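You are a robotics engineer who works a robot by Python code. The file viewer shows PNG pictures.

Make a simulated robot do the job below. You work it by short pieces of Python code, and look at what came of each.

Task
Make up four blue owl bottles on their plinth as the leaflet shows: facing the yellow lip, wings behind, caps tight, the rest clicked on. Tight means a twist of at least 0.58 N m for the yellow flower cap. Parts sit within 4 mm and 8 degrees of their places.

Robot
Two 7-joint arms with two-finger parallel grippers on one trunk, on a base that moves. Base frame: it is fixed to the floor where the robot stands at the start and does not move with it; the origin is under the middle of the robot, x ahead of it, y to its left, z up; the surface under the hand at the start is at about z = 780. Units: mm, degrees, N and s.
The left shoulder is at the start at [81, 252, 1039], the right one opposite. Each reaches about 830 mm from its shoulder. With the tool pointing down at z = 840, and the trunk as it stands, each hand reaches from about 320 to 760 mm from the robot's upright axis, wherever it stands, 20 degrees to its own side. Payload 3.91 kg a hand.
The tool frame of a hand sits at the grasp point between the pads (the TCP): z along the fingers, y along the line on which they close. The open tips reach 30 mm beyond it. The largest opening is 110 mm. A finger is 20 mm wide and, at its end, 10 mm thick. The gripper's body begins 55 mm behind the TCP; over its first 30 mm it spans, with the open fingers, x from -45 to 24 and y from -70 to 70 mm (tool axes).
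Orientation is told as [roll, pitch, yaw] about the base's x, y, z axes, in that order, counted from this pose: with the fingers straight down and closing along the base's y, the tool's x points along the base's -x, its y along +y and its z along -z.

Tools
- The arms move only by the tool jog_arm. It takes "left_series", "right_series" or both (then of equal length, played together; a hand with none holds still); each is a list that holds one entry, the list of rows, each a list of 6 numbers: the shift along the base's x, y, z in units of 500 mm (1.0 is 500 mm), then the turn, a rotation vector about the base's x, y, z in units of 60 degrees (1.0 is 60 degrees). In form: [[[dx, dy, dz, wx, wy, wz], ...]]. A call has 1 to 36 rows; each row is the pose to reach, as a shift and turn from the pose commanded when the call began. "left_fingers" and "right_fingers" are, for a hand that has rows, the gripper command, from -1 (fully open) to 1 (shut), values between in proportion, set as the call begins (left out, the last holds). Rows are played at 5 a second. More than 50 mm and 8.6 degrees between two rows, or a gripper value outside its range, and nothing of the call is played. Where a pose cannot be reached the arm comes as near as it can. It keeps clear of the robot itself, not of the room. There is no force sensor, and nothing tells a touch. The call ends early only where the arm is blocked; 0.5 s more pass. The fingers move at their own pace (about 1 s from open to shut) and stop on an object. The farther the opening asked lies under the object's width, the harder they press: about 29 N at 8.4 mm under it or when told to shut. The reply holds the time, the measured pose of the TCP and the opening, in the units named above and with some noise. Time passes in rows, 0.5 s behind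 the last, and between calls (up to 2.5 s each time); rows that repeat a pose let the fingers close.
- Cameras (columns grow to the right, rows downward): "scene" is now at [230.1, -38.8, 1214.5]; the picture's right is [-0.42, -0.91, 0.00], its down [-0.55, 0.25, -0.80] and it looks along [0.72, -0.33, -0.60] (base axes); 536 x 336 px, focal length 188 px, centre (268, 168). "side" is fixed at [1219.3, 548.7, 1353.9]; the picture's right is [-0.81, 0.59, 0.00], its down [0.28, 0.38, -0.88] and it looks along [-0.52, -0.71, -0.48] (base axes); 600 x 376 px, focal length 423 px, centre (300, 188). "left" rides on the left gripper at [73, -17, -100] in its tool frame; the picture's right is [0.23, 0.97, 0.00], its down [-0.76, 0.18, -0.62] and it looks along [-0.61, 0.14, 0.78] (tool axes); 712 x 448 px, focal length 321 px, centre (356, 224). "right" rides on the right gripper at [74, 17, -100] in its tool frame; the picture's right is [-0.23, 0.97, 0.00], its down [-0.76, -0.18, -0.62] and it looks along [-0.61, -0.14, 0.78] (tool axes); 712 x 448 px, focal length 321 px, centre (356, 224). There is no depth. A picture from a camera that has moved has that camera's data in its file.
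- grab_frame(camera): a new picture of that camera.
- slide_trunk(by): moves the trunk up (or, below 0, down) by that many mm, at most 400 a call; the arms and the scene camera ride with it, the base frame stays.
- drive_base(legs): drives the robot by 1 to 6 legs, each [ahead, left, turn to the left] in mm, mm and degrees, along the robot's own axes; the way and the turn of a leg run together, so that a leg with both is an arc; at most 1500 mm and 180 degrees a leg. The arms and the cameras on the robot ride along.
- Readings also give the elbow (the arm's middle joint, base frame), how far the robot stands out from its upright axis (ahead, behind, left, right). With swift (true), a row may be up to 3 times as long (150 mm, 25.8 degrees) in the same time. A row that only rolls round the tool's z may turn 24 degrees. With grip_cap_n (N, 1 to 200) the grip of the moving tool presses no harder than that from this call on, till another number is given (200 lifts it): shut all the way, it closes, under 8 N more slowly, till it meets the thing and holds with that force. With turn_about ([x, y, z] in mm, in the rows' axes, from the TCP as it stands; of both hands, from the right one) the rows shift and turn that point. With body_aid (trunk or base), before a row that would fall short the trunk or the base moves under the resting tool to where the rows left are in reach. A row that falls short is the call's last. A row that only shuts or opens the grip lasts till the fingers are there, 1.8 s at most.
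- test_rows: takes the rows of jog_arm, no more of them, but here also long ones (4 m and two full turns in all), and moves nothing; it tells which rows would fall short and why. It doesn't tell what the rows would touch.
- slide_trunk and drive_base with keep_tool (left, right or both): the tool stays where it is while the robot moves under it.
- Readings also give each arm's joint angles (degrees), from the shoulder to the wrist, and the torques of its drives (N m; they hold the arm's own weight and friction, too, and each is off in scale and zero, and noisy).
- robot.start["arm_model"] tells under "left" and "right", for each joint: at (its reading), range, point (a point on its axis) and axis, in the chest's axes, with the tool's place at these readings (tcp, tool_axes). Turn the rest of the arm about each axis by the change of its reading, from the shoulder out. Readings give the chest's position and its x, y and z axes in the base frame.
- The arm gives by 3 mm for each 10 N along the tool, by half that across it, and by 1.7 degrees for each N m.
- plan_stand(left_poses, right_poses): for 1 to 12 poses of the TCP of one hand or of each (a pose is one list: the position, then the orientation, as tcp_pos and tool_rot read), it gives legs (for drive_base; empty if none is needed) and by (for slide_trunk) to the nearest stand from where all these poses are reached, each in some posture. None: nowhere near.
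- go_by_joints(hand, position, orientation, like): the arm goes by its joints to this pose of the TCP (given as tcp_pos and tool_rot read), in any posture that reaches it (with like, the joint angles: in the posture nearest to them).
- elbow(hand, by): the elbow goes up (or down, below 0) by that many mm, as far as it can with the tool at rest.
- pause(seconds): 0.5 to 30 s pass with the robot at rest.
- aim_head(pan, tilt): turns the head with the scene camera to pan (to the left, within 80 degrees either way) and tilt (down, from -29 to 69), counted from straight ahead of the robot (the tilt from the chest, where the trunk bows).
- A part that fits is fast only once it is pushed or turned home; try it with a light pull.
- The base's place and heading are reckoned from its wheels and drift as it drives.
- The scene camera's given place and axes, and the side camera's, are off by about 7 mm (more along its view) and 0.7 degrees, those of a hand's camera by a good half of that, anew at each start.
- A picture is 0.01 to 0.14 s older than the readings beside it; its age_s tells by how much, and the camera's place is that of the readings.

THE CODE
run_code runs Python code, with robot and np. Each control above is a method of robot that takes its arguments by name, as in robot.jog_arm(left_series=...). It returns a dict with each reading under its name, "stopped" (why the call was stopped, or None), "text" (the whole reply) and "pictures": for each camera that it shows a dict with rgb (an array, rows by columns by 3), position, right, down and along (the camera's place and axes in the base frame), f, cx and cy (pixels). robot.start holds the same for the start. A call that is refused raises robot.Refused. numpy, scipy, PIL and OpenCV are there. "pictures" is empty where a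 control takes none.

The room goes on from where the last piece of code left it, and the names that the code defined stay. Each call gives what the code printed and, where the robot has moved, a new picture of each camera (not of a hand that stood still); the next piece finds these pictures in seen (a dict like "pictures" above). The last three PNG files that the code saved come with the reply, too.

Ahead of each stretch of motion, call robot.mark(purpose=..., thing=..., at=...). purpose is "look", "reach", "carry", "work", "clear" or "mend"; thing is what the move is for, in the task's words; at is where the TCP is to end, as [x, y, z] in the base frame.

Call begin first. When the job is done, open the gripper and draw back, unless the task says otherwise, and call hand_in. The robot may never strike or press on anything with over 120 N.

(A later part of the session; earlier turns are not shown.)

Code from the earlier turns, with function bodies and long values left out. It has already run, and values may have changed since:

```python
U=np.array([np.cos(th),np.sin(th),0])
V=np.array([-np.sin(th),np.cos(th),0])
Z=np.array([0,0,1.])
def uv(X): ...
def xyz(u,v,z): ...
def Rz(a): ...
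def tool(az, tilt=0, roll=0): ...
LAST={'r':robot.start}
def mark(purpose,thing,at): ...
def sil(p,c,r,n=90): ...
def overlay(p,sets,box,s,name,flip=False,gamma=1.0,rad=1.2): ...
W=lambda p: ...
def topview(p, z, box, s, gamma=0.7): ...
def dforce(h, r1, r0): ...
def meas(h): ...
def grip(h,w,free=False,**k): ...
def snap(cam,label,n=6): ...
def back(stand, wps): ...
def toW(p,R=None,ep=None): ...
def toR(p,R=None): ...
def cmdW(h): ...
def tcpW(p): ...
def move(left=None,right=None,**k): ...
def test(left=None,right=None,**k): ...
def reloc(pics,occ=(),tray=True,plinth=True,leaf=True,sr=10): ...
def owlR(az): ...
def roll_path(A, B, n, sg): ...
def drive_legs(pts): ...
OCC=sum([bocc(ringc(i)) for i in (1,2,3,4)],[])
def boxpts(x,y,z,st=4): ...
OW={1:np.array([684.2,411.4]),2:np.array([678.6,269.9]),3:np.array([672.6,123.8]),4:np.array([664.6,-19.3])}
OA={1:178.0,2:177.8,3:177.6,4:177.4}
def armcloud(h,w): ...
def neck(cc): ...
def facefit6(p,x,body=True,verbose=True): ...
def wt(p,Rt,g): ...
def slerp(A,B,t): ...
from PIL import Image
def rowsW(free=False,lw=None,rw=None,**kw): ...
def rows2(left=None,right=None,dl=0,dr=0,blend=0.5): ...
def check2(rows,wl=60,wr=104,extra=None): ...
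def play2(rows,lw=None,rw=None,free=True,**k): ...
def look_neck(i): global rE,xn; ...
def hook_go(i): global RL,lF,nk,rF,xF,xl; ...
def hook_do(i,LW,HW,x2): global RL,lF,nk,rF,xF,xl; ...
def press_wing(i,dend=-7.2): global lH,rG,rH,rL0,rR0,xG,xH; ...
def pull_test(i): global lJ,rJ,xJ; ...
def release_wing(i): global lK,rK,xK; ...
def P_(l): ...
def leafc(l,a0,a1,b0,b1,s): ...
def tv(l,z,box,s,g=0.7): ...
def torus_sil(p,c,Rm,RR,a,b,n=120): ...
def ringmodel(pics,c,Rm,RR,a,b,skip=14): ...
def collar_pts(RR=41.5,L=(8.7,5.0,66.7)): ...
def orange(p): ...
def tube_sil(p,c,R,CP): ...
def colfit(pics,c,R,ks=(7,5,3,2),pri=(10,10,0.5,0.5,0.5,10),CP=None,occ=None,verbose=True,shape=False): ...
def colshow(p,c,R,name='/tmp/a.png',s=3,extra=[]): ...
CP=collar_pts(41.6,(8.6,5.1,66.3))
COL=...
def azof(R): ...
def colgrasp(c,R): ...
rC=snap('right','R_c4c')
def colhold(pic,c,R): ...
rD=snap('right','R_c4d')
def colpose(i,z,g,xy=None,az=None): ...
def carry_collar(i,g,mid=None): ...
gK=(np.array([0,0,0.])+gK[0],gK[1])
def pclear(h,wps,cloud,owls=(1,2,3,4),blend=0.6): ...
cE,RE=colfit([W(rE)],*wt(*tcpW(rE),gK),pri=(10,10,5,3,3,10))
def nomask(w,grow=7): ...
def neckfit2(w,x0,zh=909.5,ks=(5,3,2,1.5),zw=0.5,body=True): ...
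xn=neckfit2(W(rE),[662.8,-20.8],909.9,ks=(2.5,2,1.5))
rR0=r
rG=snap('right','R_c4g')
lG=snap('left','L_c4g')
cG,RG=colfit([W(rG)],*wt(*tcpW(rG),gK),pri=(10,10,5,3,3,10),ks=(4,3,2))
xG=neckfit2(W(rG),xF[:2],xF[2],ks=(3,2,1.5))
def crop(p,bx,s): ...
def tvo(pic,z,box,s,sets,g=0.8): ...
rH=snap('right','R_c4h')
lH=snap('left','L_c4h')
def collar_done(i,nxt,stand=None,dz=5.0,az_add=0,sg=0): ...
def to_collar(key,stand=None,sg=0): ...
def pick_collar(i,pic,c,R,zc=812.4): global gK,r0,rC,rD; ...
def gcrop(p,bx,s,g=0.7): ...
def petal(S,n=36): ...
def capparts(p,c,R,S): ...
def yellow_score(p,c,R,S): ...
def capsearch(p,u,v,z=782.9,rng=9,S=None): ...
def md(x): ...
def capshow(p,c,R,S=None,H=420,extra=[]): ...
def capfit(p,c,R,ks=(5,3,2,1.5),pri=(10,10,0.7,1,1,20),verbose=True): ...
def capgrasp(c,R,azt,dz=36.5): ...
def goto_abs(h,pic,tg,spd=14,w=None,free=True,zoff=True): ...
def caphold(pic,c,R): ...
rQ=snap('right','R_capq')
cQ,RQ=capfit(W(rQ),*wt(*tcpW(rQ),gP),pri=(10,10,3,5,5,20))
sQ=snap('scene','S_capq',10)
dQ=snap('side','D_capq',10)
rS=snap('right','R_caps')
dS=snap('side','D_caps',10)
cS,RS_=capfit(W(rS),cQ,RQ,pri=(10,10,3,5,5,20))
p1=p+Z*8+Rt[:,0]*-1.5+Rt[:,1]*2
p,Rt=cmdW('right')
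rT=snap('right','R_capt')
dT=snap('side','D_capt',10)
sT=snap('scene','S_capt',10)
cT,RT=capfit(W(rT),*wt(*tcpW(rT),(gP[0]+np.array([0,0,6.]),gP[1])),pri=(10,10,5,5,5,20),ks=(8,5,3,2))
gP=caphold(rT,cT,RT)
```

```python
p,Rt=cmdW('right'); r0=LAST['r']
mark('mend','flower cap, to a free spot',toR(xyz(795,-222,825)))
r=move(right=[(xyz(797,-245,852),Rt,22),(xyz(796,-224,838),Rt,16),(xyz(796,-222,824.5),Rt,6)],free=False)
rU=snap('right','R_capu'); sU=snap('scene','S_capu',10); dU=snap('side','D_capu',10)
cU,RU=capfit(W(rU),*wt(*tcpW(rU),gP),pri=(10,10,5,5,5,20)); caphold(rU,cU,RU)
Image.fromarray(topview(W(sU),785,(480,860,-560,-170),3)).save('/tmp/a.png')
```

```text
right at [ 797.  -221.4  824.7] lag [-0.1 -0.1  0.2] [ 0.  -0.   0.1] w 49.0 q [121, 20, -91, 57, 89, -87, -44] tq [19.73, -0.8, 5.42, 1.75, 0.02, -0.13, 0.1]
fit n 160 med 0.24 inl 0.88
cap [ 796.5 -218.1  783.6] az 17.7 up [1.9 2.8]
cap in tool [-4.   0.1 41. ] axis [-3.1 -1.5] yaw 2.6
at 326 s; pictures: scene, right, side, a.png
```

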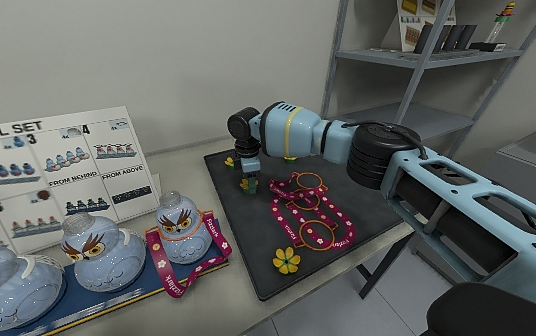

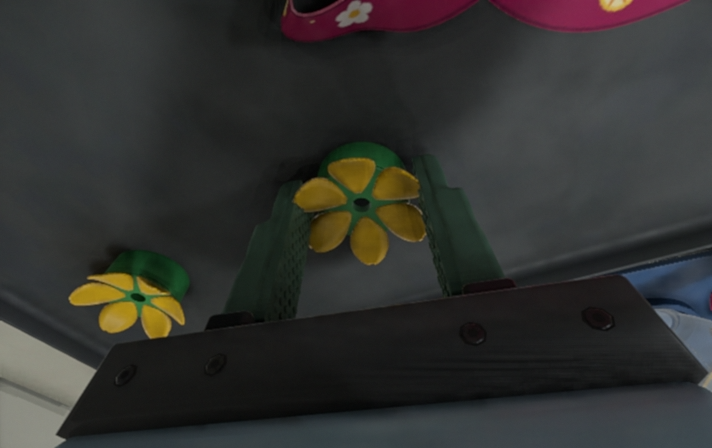

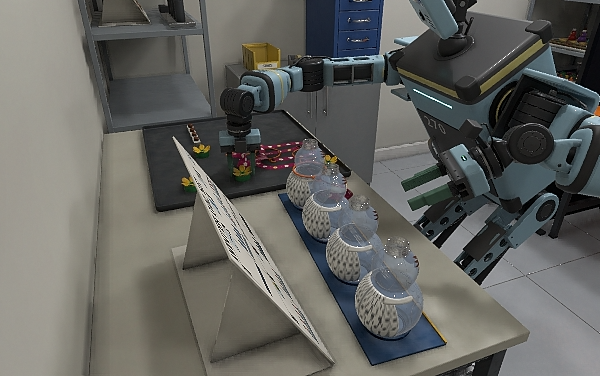

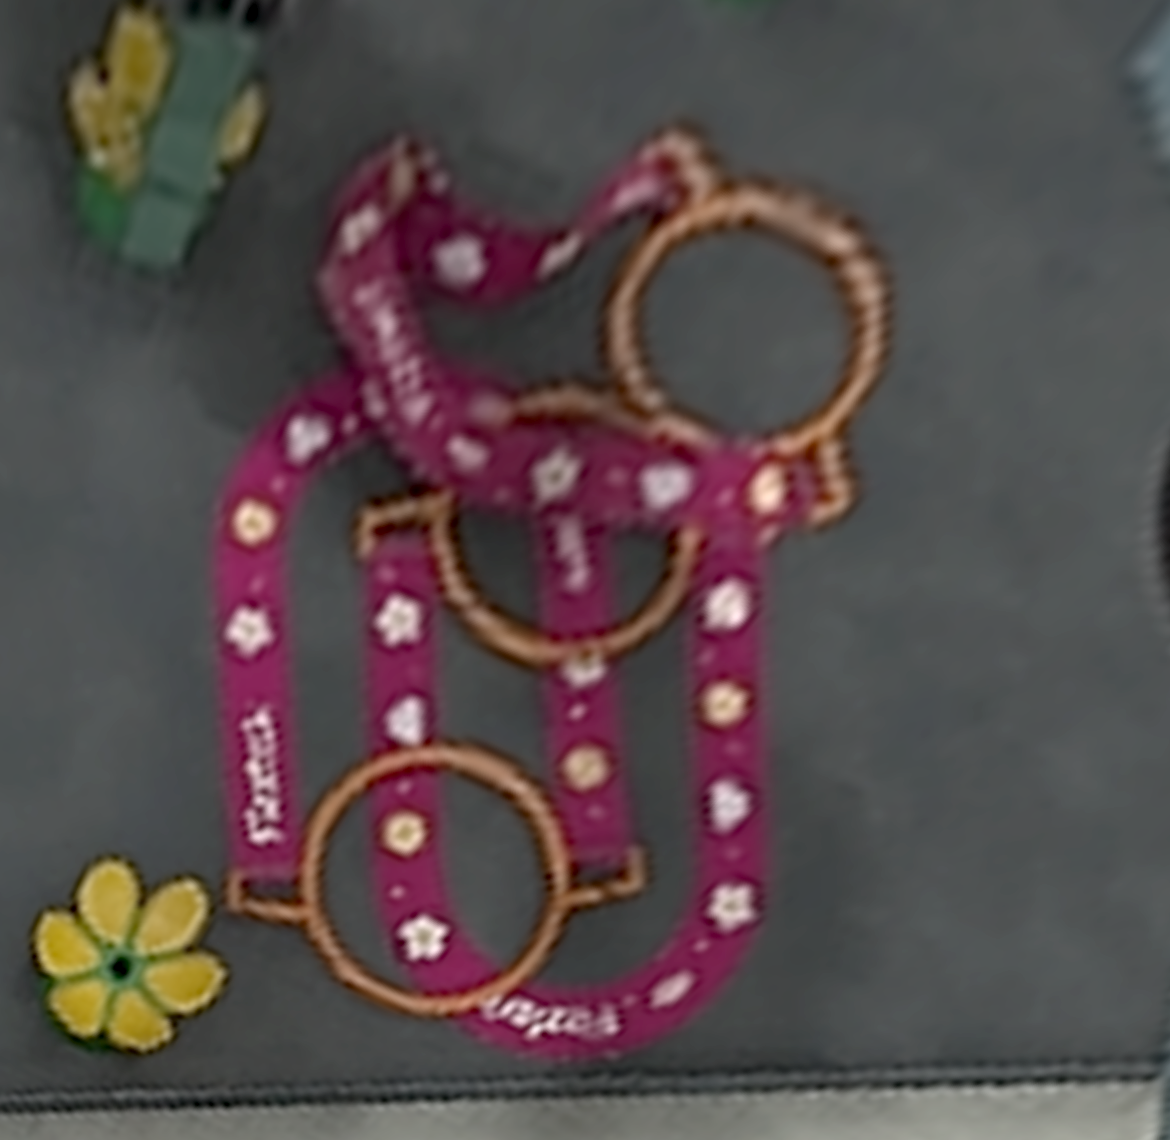

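```python
cC_,RC_=colfit([W(sU)],xyz(751,-420,785.5),owlR(113),ks=(3,2,1.5))
p,Rt=cmdW('right'); Rg=tool(3,0); pre=xyz(*uv(cC_)[:2],868)
mark('reach','collar for owl 3',toR(pre-Z*54))
go=[(p+Z*14,Rt,10),(p+Z*62-V*15,slerp(Rt,Rg,0.15),30),(pre+Z*15+V*50,slerp(Rt,Rg,0.85),35),(pre,Rg,30)]
rows=rows2(right=go,dr=2); check2(rows)
r=play2(rows,rw=97)
rB=snap('right','R_c3b2'); sB=snap('scene','S_c3b2')
c,R=colfit([W(rB)],cC_,RC_,pri=(10,10,2,3,3,10)); colshow(W(rB),c,R,s=3)
```

```text
collar [ 752.8 -420.5  785.5] az 114.2 up [0. 0.] n 225 med 0.71 
16 rows; hand-hand [452, 452, 452, 452, 457, 467, 481, 498, 513, 528, 544, 561, 581, 603, 625, 629]
every row is in reach
  right at [ 754.1 -420.   866.3] lag [ 0.9 -0.4 -1.7] [-0.  -0.1 -0.3] w 97.4 q [126, 47, -92, 70, 92, -90, 20] tq [18.74, -0.81, 6.57, 0.79, -0.02, -0.48, 0.07]
collar [ 749.7 -418.9  785.4] az 114.6 up [-0.1  0.3] n 248 med 0.15
at 330 s; pictures: scene, right, side, a.png
```

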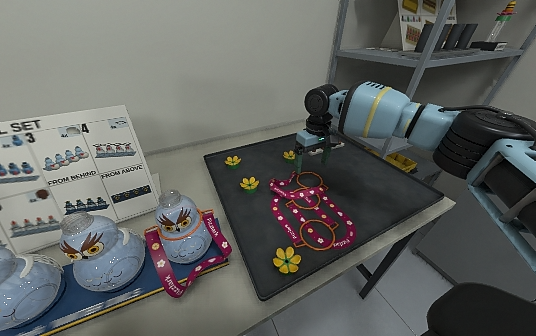

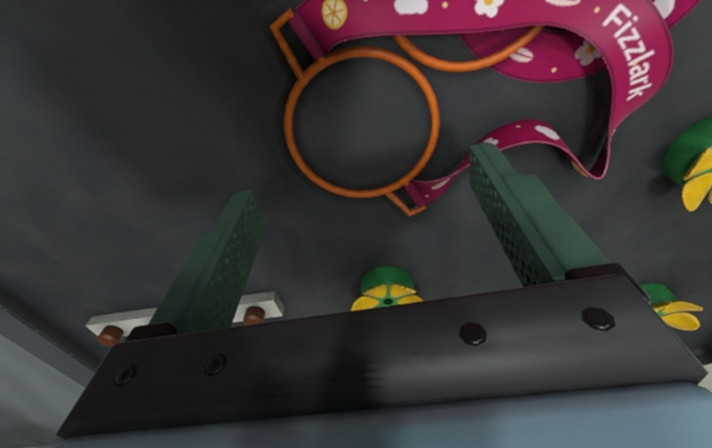

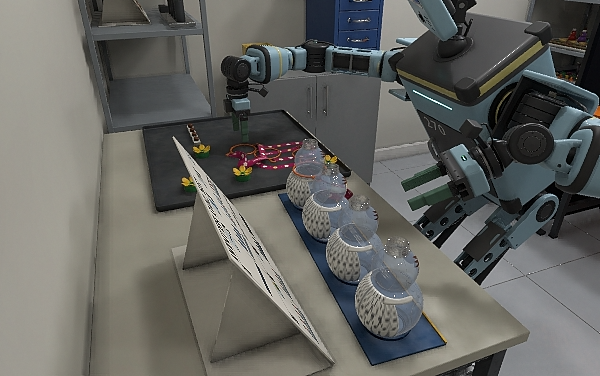

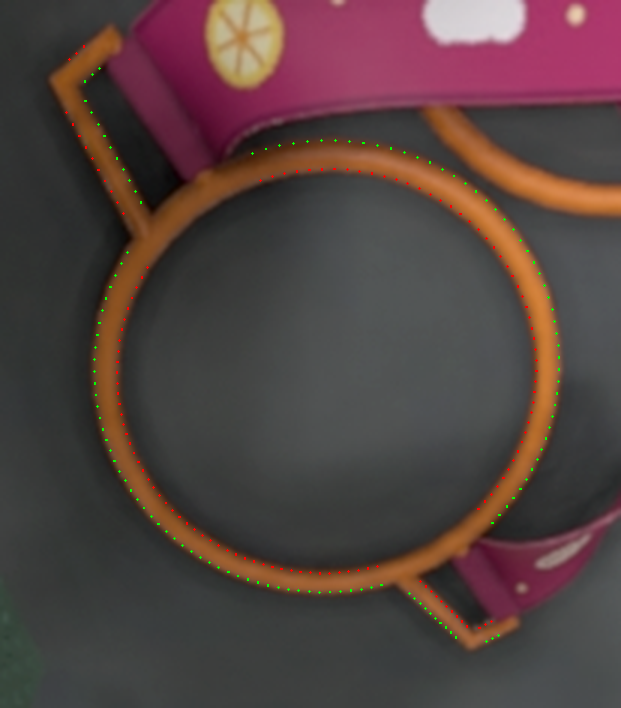

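```python
def foot(c,Rg,w,z=783.5): 
    P=np.vstack([boxpts((-10,10),(w/2,w/2+10),(0,0.1),2),boxpts((-10,10),(-w/2-10,-w/2),(0,0.1),2)]); return xyz(*uv(c)[:2],z)+P@Rg.T
overlay(W(rB),[foot(c,tool(3,0),97),foot(c,tool(3,0),97,805)],(220,0,660,260),3,'/tmp/a.png',gamma=0.7)
```

```text
at 330 s; pictures: a.png
```

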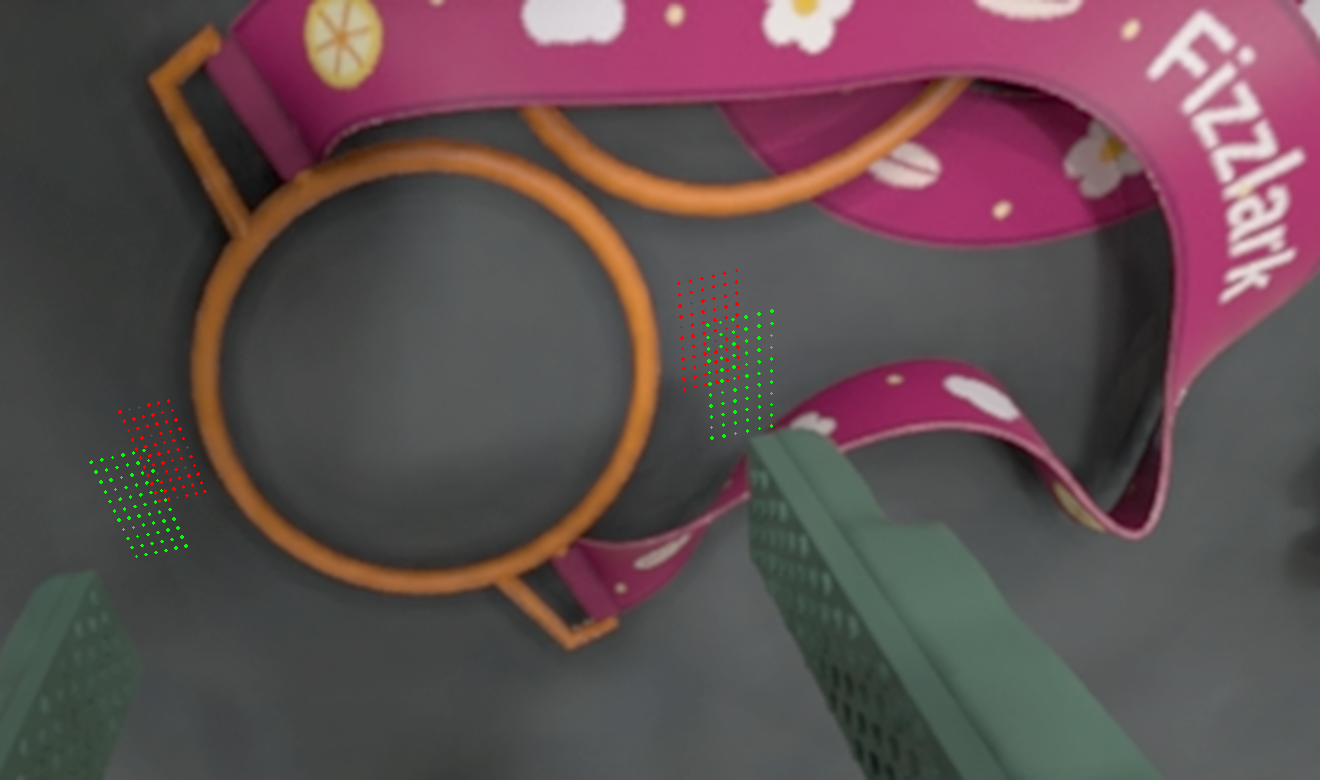

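```python
def pick_collar(i,pic,c,R,zc=812.4,azt=None):
    global rC,rD,gK,r0
    r0=LAST['r']; pg,Rg=colgrasp(c,R); pg=xyz(*uv(pg)[:2],zc)
    if azt is not None: Rg=tool(azt,0)
    p,Rt=tcpW(pic); pc,Rc=cmdW('right'); off=pc-p; off[2]=0
    r=move(right=[(pg+off+Z*14,Rg@Rt.T@Rc,18),(pg+off,Rg@Rt.T@Rc,6)],free=False); print(dforce('right',r,r0))
    rC=snap('right','R_c%dc'%i); cC,RC=colfit([W(rC)],c,R,pri=(10,10,5,2,2,10)); g=colhold(rC,cC,RC); a=-g[1].T@g[0]
    assert abs(a[0])<3.5 and abs(a[1])<4 and a[2]<31.0,a
    r=grip('right',60); assert 86<r['right_gripper_width']<90
    rD=snap('right','R_c%dd'%i); cD,RD=colfit([W(rD)],cC,RC,pri=(10,10,5,3,3,10)); gK=colhold(rD,cD,RD)
pick_collar(3,rB,c,R,azt=3)
mark('carry','collar for owl 3',toR(colpose(3,882,gK)[0]))
p,Rt=cmdW('right'); r=move(right=[(p+Z*12,Rt,8),(p+Z*70+V*10,Rt,22),(p+Z*205+V*45-U*10,Rz(15)@Rt,28)])
sE=snap('scene','S_c3e2',8); rE=snap('right','R_c3l2')
Image.fromarray(np.hstack([gcrop(p,(230,90,370,260),5,0.75) for p in(sB,sE)])).save('/tmp/a.png')
```

```text
right at [ 749.8 -418.1  815.5] lag [ 0.  -0.3  3.1] [-0.   0.1 -0.1] w 97.4 q [121, 47, -92, 71, 90, -86, 21] tq [14.23, -1.38, 5.3, 0.68, 0.15, 0.25, -0.14]
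[ 3.  -0.1 -8.6  0.5 -0.   0.2]
collar [ 750.3 -418.8  785.5] az 114.8 up [0.2 0.1] n 248 med 0.14 
ring in tool [-1.   0.2 30.1] axis [0.  0.1] yaw 68.3
  right at [ 749.1 -416.8  815.3] lag [-0.6  1.1  2.9] [ 0.  -0.  -0.2] w 88.2 q [121, 47, -92, 71, 90, -86, 21] tq [14.05, -1.14, 4.78, 1.02, 0.04, 0.05, 0.03]
collar [ 749.6 -417.9  785.6] az 114.5 up [-0.1 -0.1] n 223 med 0.15 
ring in tool [-1.  -0.3 29.8] axis [ 0.2 -0.1] yaw 68.5
  right at [ 739.2 -371.7 1016.1] lag [-0.7  1.1 -1.3] [ 0.2  0.1 -0.2] w 88.2 q [139, 42, -88, 70, 97, -106, 11] tq [18.61, -2.52, 6.09, 1.0, 0.11, -0.4, 0.08]
at 337 s; pictures: scene, right, side, a.png
```

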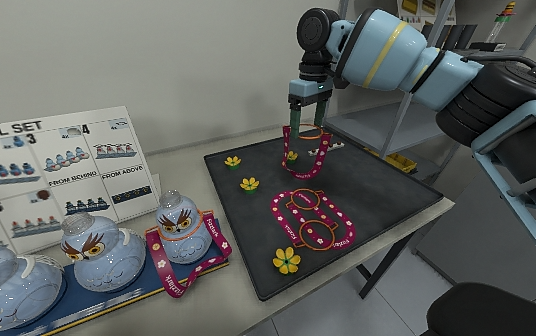

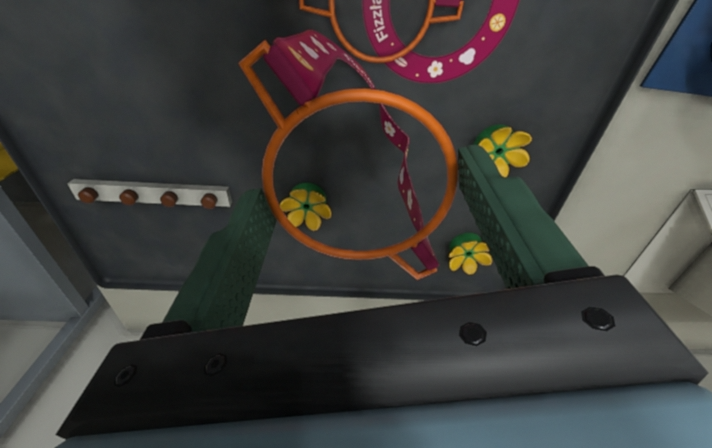

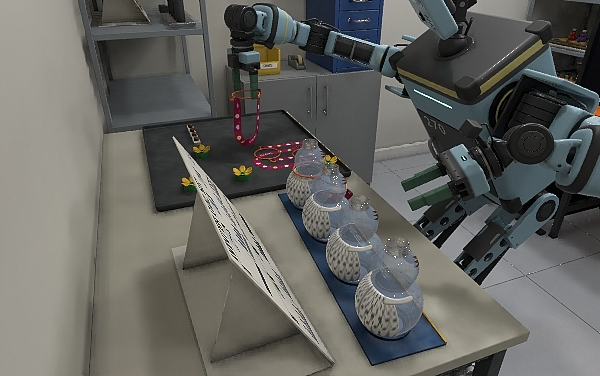

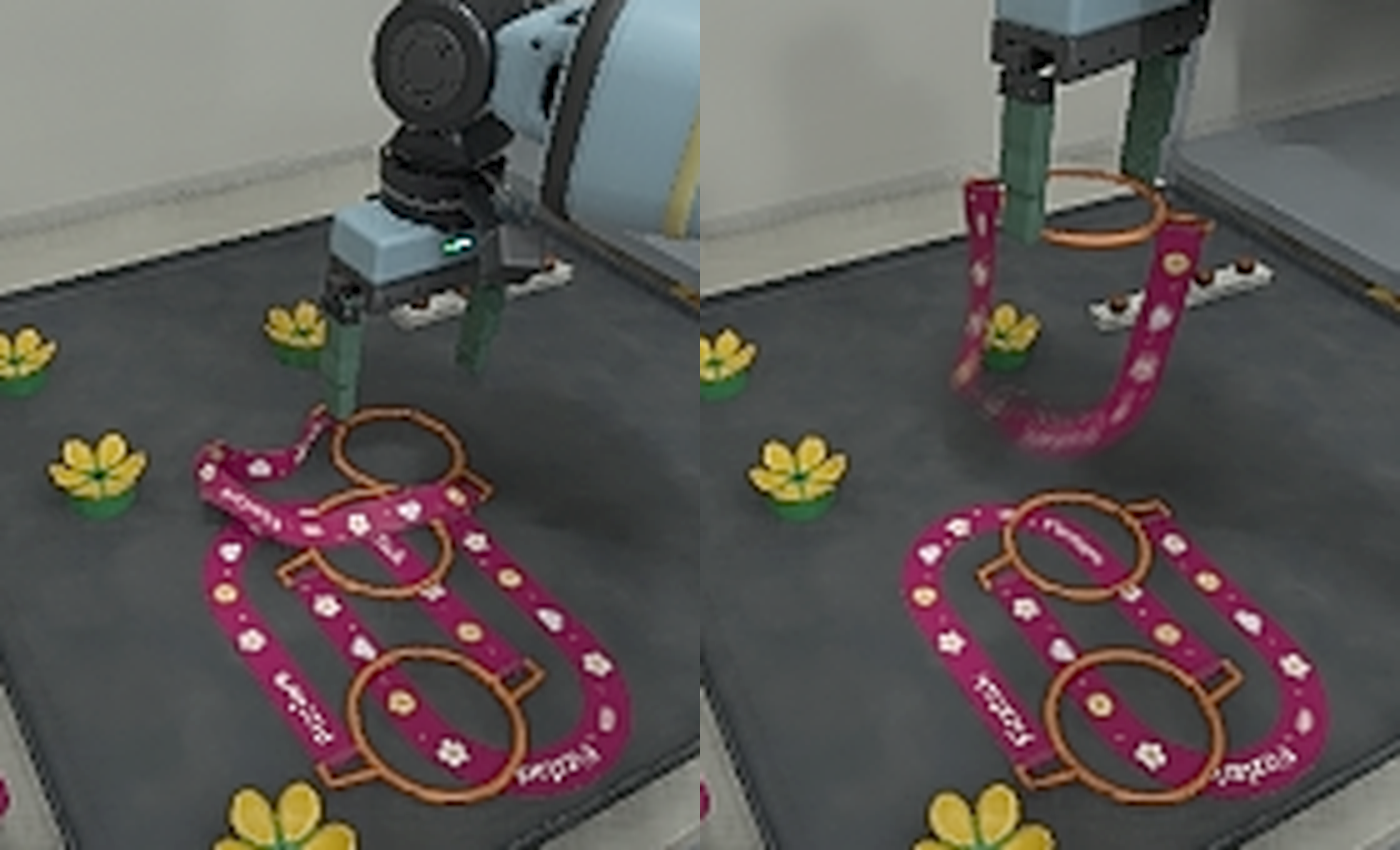

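```python
p,Rt=cmdW('right'); a=colpose(3,983,gK); b=colpose(3,940,gK); Rs,ro=roll_path(Rt,a[1],3,0); print(ro)
WP=[(xyz(625,-210,1036),Rs[0]),(xyz(568,-30,1036),Rs[1]),(xyz(585,105,1028),Rs[2]),a+(30,),b+(18,)]
ccl=(np.vstack([CP[0],CP[0]*[-1,1,1]])-gK[0])@gK[1]
rows=rows2(right=WP,blend=0.6); check2(rows,60,88,ccl); pclear('right',WP,armcloud('right',88)); pclear('right',WP,ccl)
test(right=WP+[colpose(3,872,gK)],blend=0.6)
```

```text
-48.762794895098914
20 rows; hand-hand [585, 558, 519, 481, 445, 405, 363, 321, 280, 236, 192, 149, 109, 91, 95, 107, 113, 112, 107, 106]
right hand would fall short: row 13, 14, 15, 16, 17, 18, 19, 20 (row 13: the arm would meet the robot's body; short by 4.0 mm and 0.0 degrees; no clear posture reaches the last pose from here; it does with the base 71.0 mm ahead and 71.0 to the left; it does with the tool turned by [12.0, -10.0, 0.0] degrees about the base axes; with body_aid the robot looks for a place from which the rows are in reach)
clear owls 15 (at 0.99) leaflet 167 lowest 940
clear owls 14 (at 0.99) leaflet 176 lowest 940
22 rows: right hand would fall short: row 14, 15, 16, 17, 18, 19, 20, 21, 22 (row 14: the arm would meet the robot's body; short by 27.0 mm and 2.0 degrees; no clear posture reaches the last pose from here; it does with the base 71.0 mm ahead and 71.0 to the left; it does with the tool turned by [12.0, -10.0, 0.0] degrees about the base axes; with body_aid the robot looks for a place from which the rows are in reach)
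at 337 s; pictures: scene, side
```

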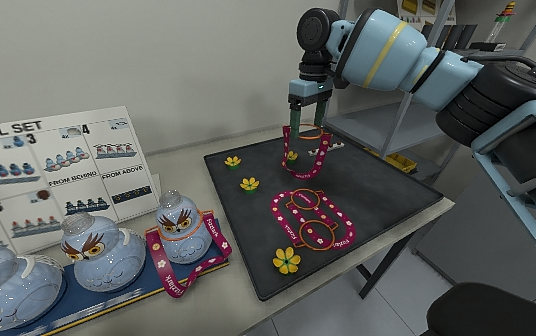

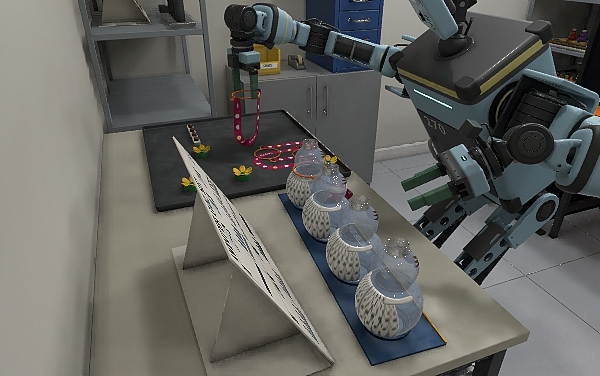

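```python
WP=[(xyz(640,-230,1036),Rs[0]),(xyz(572,-45,1036),Rs[2])]
rows=rows2(right=WP,blend=0.6); r=play2(rows)
assert np.linalg.norm(cmdW('right')[0]-WP[-1][0])<6
r=drive_legs([(135,112)])
sB=snap('scene','S_c3f'); lB=snap('left','L_c3f'); rB=snap('right','R_c3f')
cams=reloc([sB,lB],occ=OCC)
for pic in (sB,lB):
    try: x=facefit6(W(pic),[*OW[3],909,OA[3]])
    except Exception as ex: print('no fit')
print(uv(cmdW('right')[0]))
```

```text
right at [ 575.   -41.8 1037.4] lag [1.3 1.6 1.4] [0.  0.1 0.2] w 88.2 q [144, 13, -82, 95, 112, -101, 18] tq [16.67, 0.3, 6.75, -1.92, 0.22, -0.53, 0.16]
base (array([134.2, 113.4]), np.float64(-0.3962307460619281)) stopped None
   S_c3f pts 74 0.15 edges 49 0.94 shift [-1.2 -0.8 -0.2] [0.08, -0.03, 0.01]
   L_c3f pts 49 0.18 edges 15 1.14 shift [ 1.2  0.8 -0.8] [0.18, 0.07, 0.08]
epoch 11 [0.13, 1.06, 0.36] base (array([135. , 114.6]), np.float64(-0.24061079939685986))
S_c3f 10 22 38 [667.5 121.7 912.2 178.3   0.2  -0.8] rms 0.28 sd [0.9 0.2 1.  0.6 0.2 0.4]
L_c3f 8 32 36 [669.4 126.4 911.6 179.8  -1.2  -0.1] rms 0.49 sd [0.4 0.9 0.5 0.5 0.3 0.2]
[ 575.7  110.1 1037.4]
at 343 s; pictures: scene, right, left, side
```

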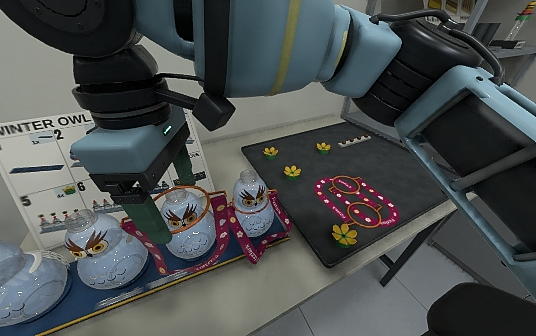

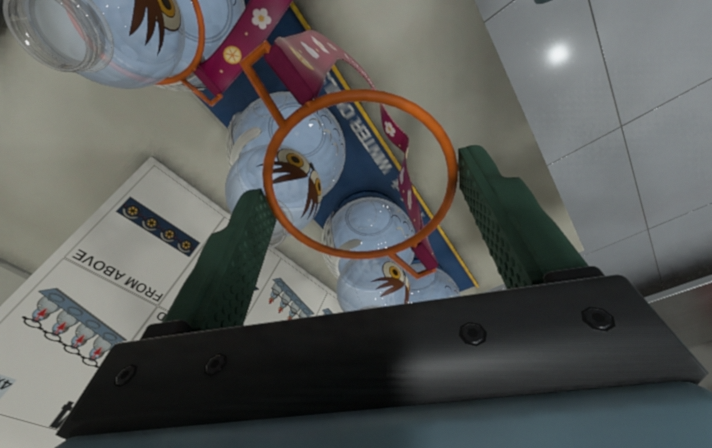

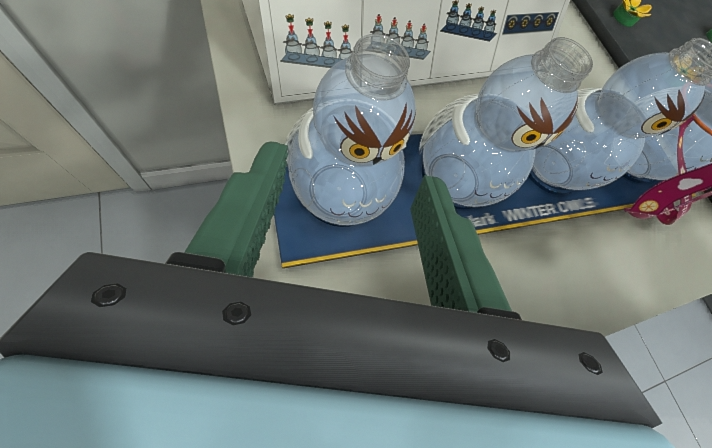

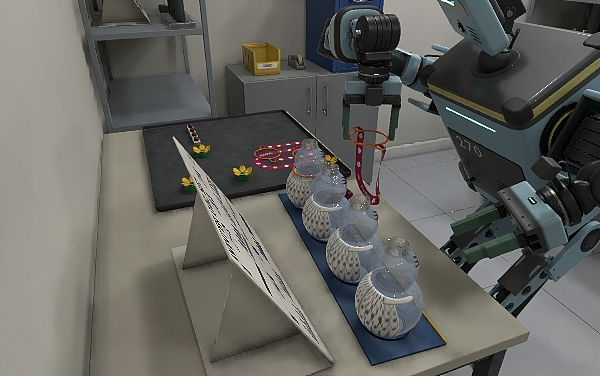

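```python
OW[3]=np.array([671.0,123.0])
a=colpose(3,983,gK); b=colpose(3,940,gK); p,Rt=cmdW('right')
WP=[(a[0]-U*45+Z*8,a[1],30),a+(24,),b+(16,)]
rows=rows2(right=WP,blend=0.6); pclear('right',WP,ccl); r=play2(rows)
def look_collar(i,tag='e'):
    global rE,cE,RE,xn
    rE=snap('right','R_c%d%s'%(i,tag)); cE,RE=colfit([W(rE)],*wt(*tcpW(rE),gK),pri=(10,10,5,3,3,10),ks=(4,3,2)); colhold(rE,cE,RE)
    best=None
    for du in(-2.5,0,2.5):
        for dv in(-3,0,3):
            import io,contextlib
            with contextlib.redirect_stdout(io.StringIO()) as f: x=neckfit2(W(rE),OW[i]+[du,dv],909.8,ks=(3.5,2.5,1.5),zw=1.0)
            t=f.getvalue().split(); sc=int(t[2])*float(t[6])
            if best is None or sc>best[0]: best=(sc,x,f.getvalue())
    xn=best[1]; print(best[2],xn,'ring - head',uv(cE-xyz(*xn)))
    colshow(W(rE),cE,RE,extra=neck(xyz(*xn))+[sil(W(rE),xyz(*xn),37.6),sil(W(rE),xyz(*xn)-Z*76.2,55.6)],s=3)
look_collar(3)
```

```text
clear owls 14 (at 0.97) leaflet 177 lowest 940
  right at [673.3 120.4 968.9] lag [ 1.3 -0.4 -0.9] [-0.1  0.1 -0.3] w 88.2 q [137, 8, -88, 76, 102, -97, 3] tq [18.89, -0.08, 6.48, -0.83, 0.15, -0.46, 0.05]
collar [672.  122.8 939.2] az 177.6 up [-0.   0.2] n 222 med 0.31 
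ring in tool [-1.1 -0.3 29.8] axis [0.1 0.1] yaw 69.0
fit n 174 med 0.3 inl 0.77
 [669.9 122.2 909.6] ring - head [ 2.1  0.6 29.6]
at 346 s; pictures: scene, right, side, a.png
```

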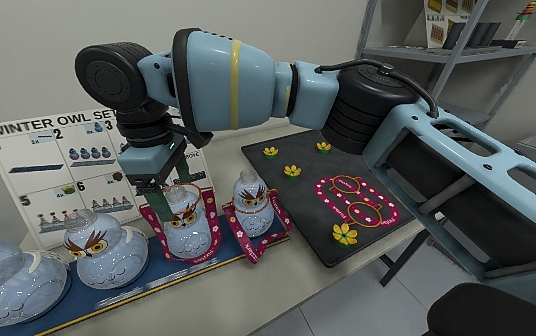

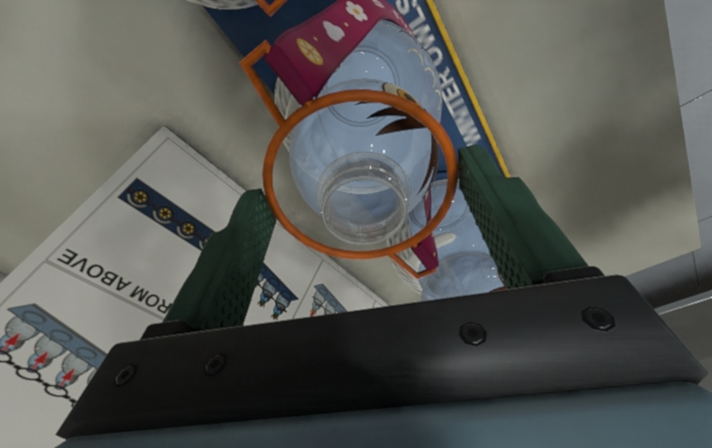

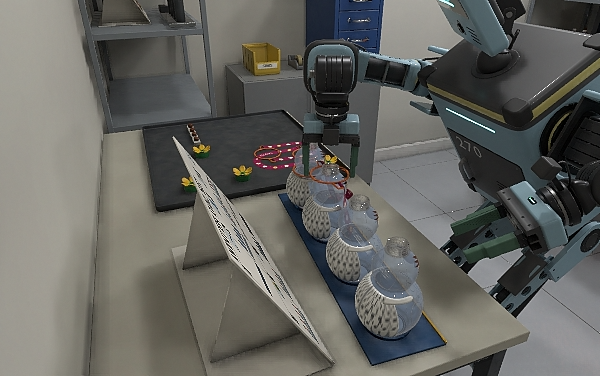

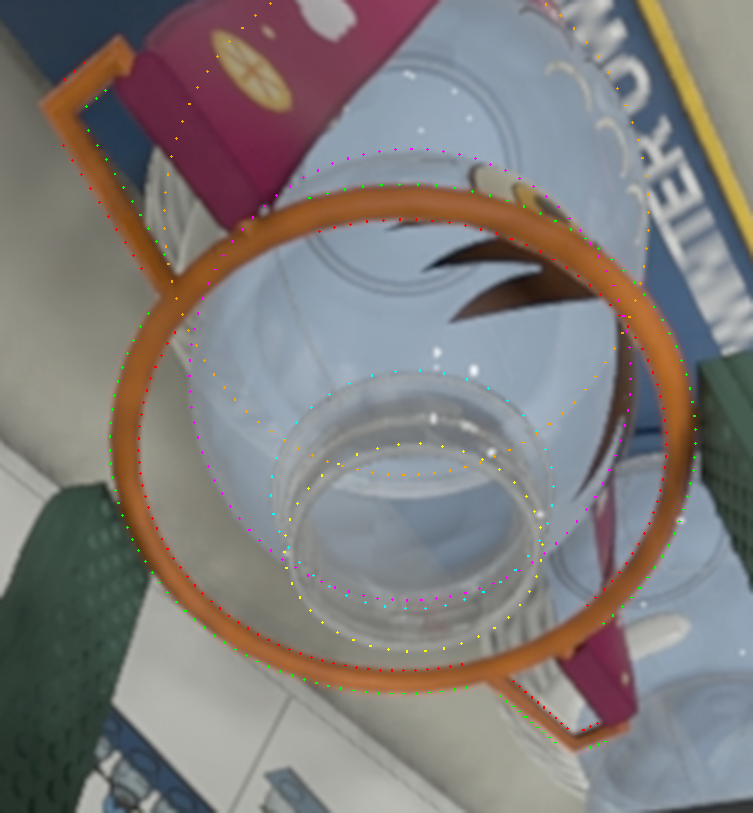

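```python
def press_collar(i,az=None,dz=7.5):
    global rR0,rG,lG,cG,RG,xG
    pc,Rc=cmdW('right'); e=uv(cE-xyz(*xn)); d=xyz(0.4-e[0],0.8-e[1],0); rR0=LAST['r']
    da=(OA[i] if az is None else az)-azof(RE); Rn=Rz(da)@Rc; D=e[2]+76.2-49.3; print('shift',uv(d),'turn',round(da,1),'down',round(D,1))
    mark('work','collar onto owl %d'%i,toR(pc+d-Z*D))
    r=move(right=[(pc+d-Z*10,Rn,10),(pc+d-Z*(D-5),Rn,10),(pc+d-Z*(D+dz),Rn,3.5)],free=False,blend=0.2)
    print(dforce('right',r,rR0))
    rG=snap('right','R_c%dg'%i); lG=snap('left','L_c%dg'%i)
    cG,RG=colfit([W(rG)],*wt(*tcpW(rG),gK),pri=(10,10,5,3,3,10),ks=(4,3,2)); colhold(rG,cG,RG)
    xG=neckfit2(W(rG),xn[:2],909.,ks=(3,2,1.5)); print(xG,'ring - body',uv(cG-xyz(*xG)+Z*76.2))
    colshow(W(rG),cG,RG,extra=neck(xyz(*xG))+[sil(W(rG),xyz(*xG),37.6),sil(W(rG),xyz(*xG)-Z*76.2,55.6)],s=3)
press_collar(3)
```

```text
shift [-1.7  0.2  0. ] turn 0.7 down 56.5
  right at [670.8 121.3 911.6] lag [0.2 0.4 6.2] [ 0.1 -0.4  0. ] w 88.2 q [131, 9, -91, 80, 97, -92, 4] tq [11.56, -1.82, 3.59, 1.36, 0.68, -0.52, 0.11]
[ -5.7   0.  -13.    0.2  -0.5  -0. ]
collar [670.1 123.7 881.6] az 178.5 up [-1.1 -0.1] n 155 med 0.39 
ring in tool [-1.1 -0.3 30. ] axis [0.5 0.7] yaw 68.9
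fit n 80 med 0.31 inl 0.75
[669.5 123.1 906.9] ring - body [ 0.6  0.6 50.9]
at 348 s; pictures: scene, right, side, a.png
```

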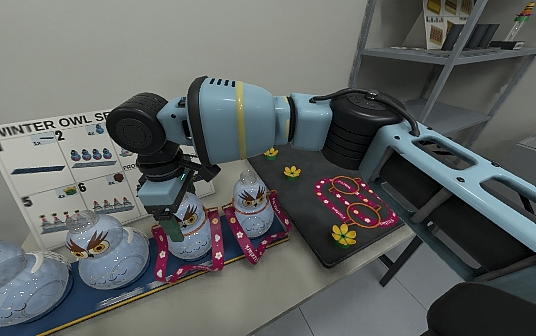

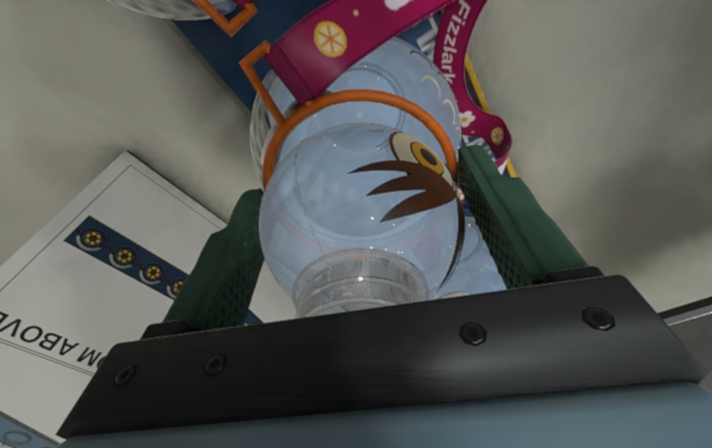

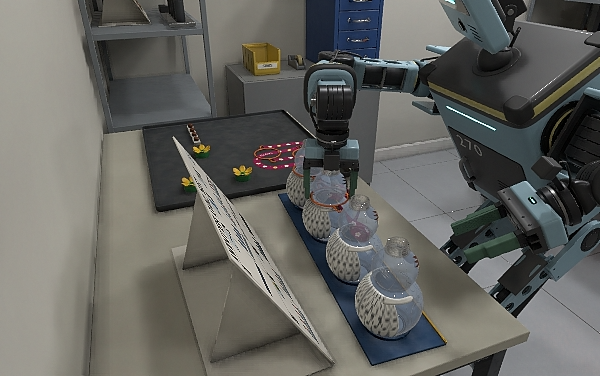

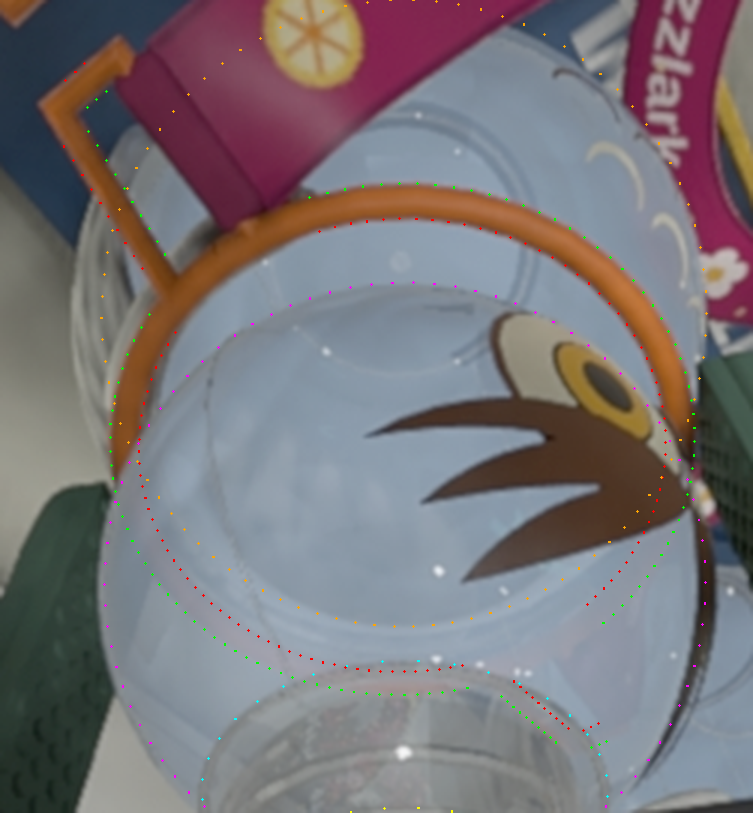

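```python
def pull_collar(i,extra=0):
    global rH,lH
    pc,Rc=cmdW('right'); pm,_=toW(*meas('right')); lag=pm-pc
    rows=[(pc-Z*extra,Rc)]*2 if extra else []
    r=rowsW(right=rows+[(pc+Z*lag[2]*0.6,Rc),(pc+Z*(lag[2]+1.5),Rc),(pc+Z*(lag[2]+4.5),Rc)]); print(dforce('right',r,rR0))
    rH=snap('right','R_c%dh'%i); lH=snap('left','L_c%dh'%i)
    Image.fromarray(np.hstack([gcrop(p,(230,0,490,320),2.6,0.85) for p in(rG,rH)])).save('/tmp/a.png')
pull_collar(3,2.2)
```

```text
right at [669.5 121.8 917.3] lag [-1.2  0.8  1.2] [-0.1  0.   0.1] w 88.2 q [132, 8, -90, 80, 98, -93, 4] tq [19.3, 0.34, 7.15, 0.47, 0.09, -0.47, 0.11]
[-5.3 -3.2  0.7  0.6 -1.  -0. ]
at 350 s; pictures: scene, right, side, a.png
```

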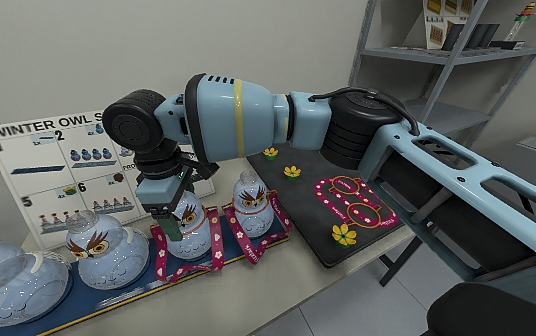

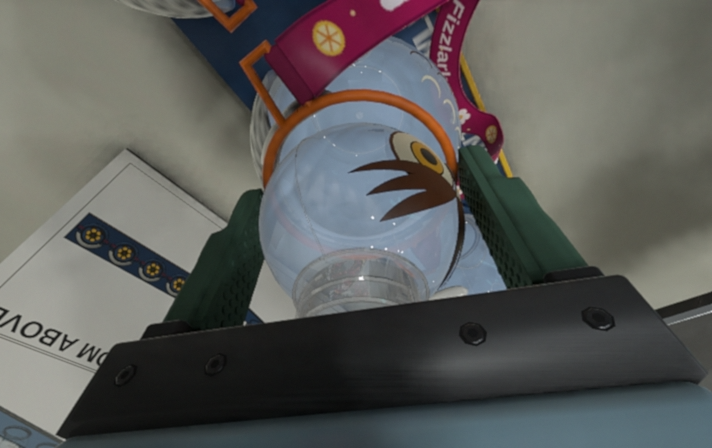

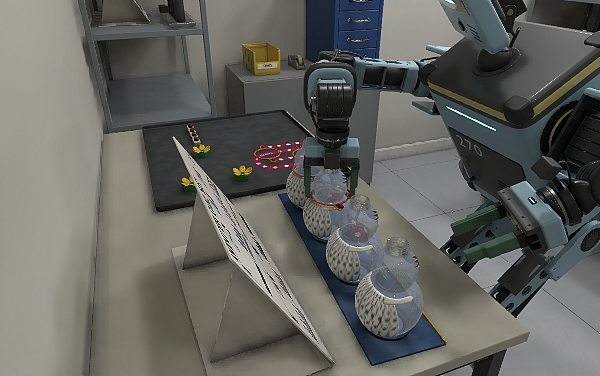

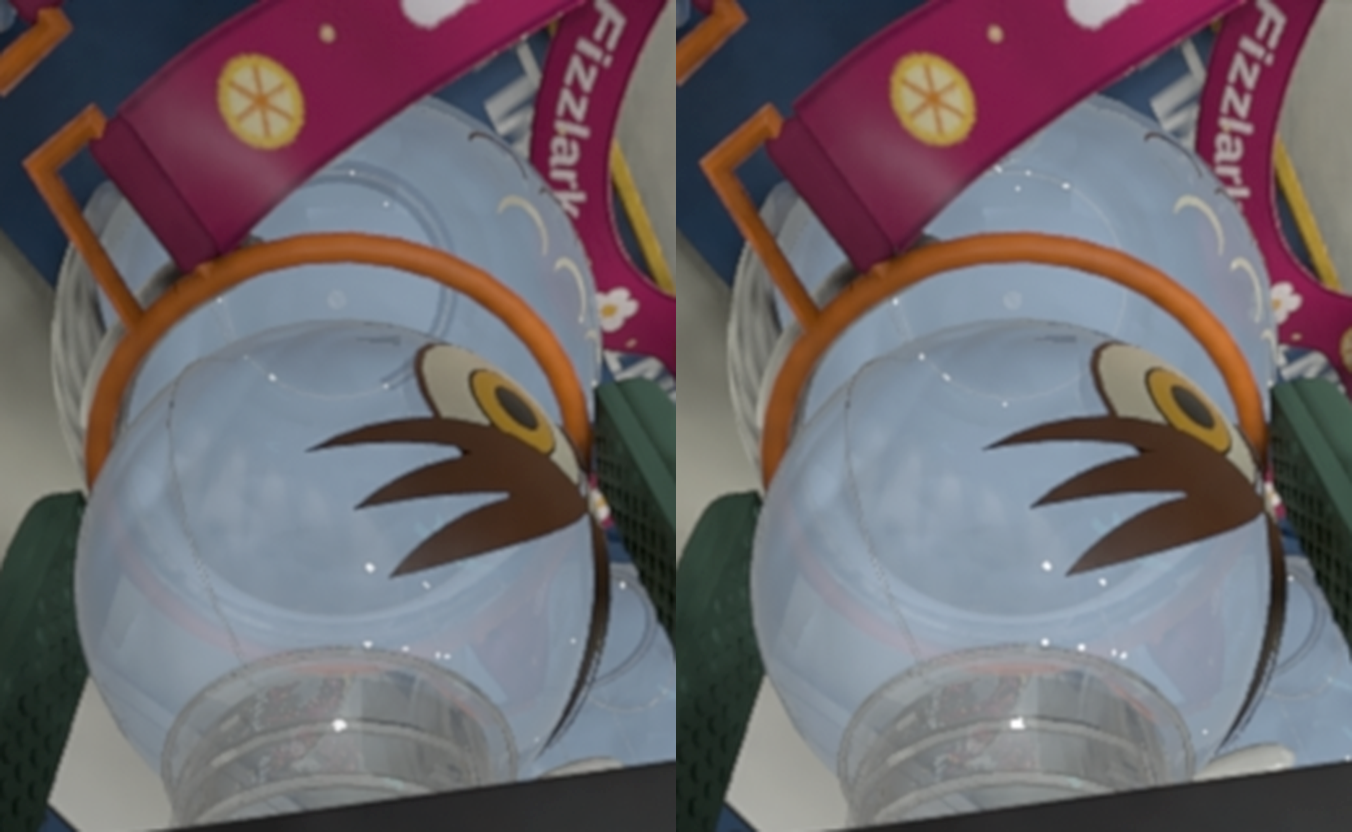

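```python
pc,Rc=cmdW('right'); d=xyz(1.8,0.8,0)
r=rowsW(right=[(pc+d-Z*2.5,Rc),(pc+d-Z*6.0,Rc)]); print(dforce('right',r,rR0))
rI=snap('right','R_c3i')
def to_collar(c,azt,stand=None,sg=0,zt=1012):
    pre=(xyz(*uv(c)[:2],864),tool(azt,0))
    if stand is not None: pre=back(stand,[pre])[0]
    p,Rt=cmdW('right'); u0,v0,z0=uv(p); u1,v1,_=uv(pre[0]); Rs,ro=roll_path(Rt,pre[1],4,sg); print('roll',round(ro))
    f=lambda t,z:xyz(u0+(u1-u0)*t,v0+(v1-v0)*t,z)
    vv=min(v0-100,-110); t=(vv-v0)/(v1-v0)
    return [(p+Z*15,Rt,10),(f(0,zt),Rt,35),(f(t,zt),slerp(Rt,pre[1],t) if sg==0 else Rs[int(round(t*4))-1]),pre+(42,)]
go=to_collar(COL['B'][0],62)
rows=rows2(right=go,dr=2,blend=0.6); check2(rows); cl=pclear('right',go,armcloud('right',98))
assert cl>4
mark('reach','collar for owl 2',toR(COL['B'][0]+Z*28))
r=play2(rows,rw=97)
rB=snap('right','R_c2b'); sB=snap('scene','S_c2b')
c,R=colfit([W(rB)],*COL['B'],pri=(10,10,2,3,3,10))
overlay(W(rB),[foot(c,tool(62,0),97),foot(c,tool(62,0),88)],(180,0,660,300),3,'/tmp/a.png',gamma=0.7)
```

```text
right at [671.4 123.2 912.5] lag [-1.1  1.5  2.3] [-0.1 -0.1  0.2] w 88.2 q [131, 8, -90, 79, 97, -92, 4] tq [16.43, -0.99, 6.16, -0.17, 0.11, -0.43, 0.04]
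[-1.2  1.  -3.6 -0.1 -0.2  0. ]
roll 5
21 rows; hand-hand [242, 242, 243, 245, 246, 249, 261, 289, 329, 370, 411, 452, 490, 523, 553, 582, 613, 645, 677, 699, 704]
every row is in reach
clear owls 6 (at 0.00) leaflet 134 lowest 834
  right at [ 680.6 -359.5  866. ] lag [-1.8 -0.9  2. ] [ 0.1 -0.3  0.3] w 96.7 q [126, 65, -91, 84, 91, -91, -44] tq [13.97, -1.41, 7.05, 1.44, 0.02, -0.43, 0.12]
collar [ 683.2 -357.   785.2] az 182.1 up [ 0.1 -0.3] n 248 med 0.16
at 355 s; pictures: scene, right, side, a.png
```

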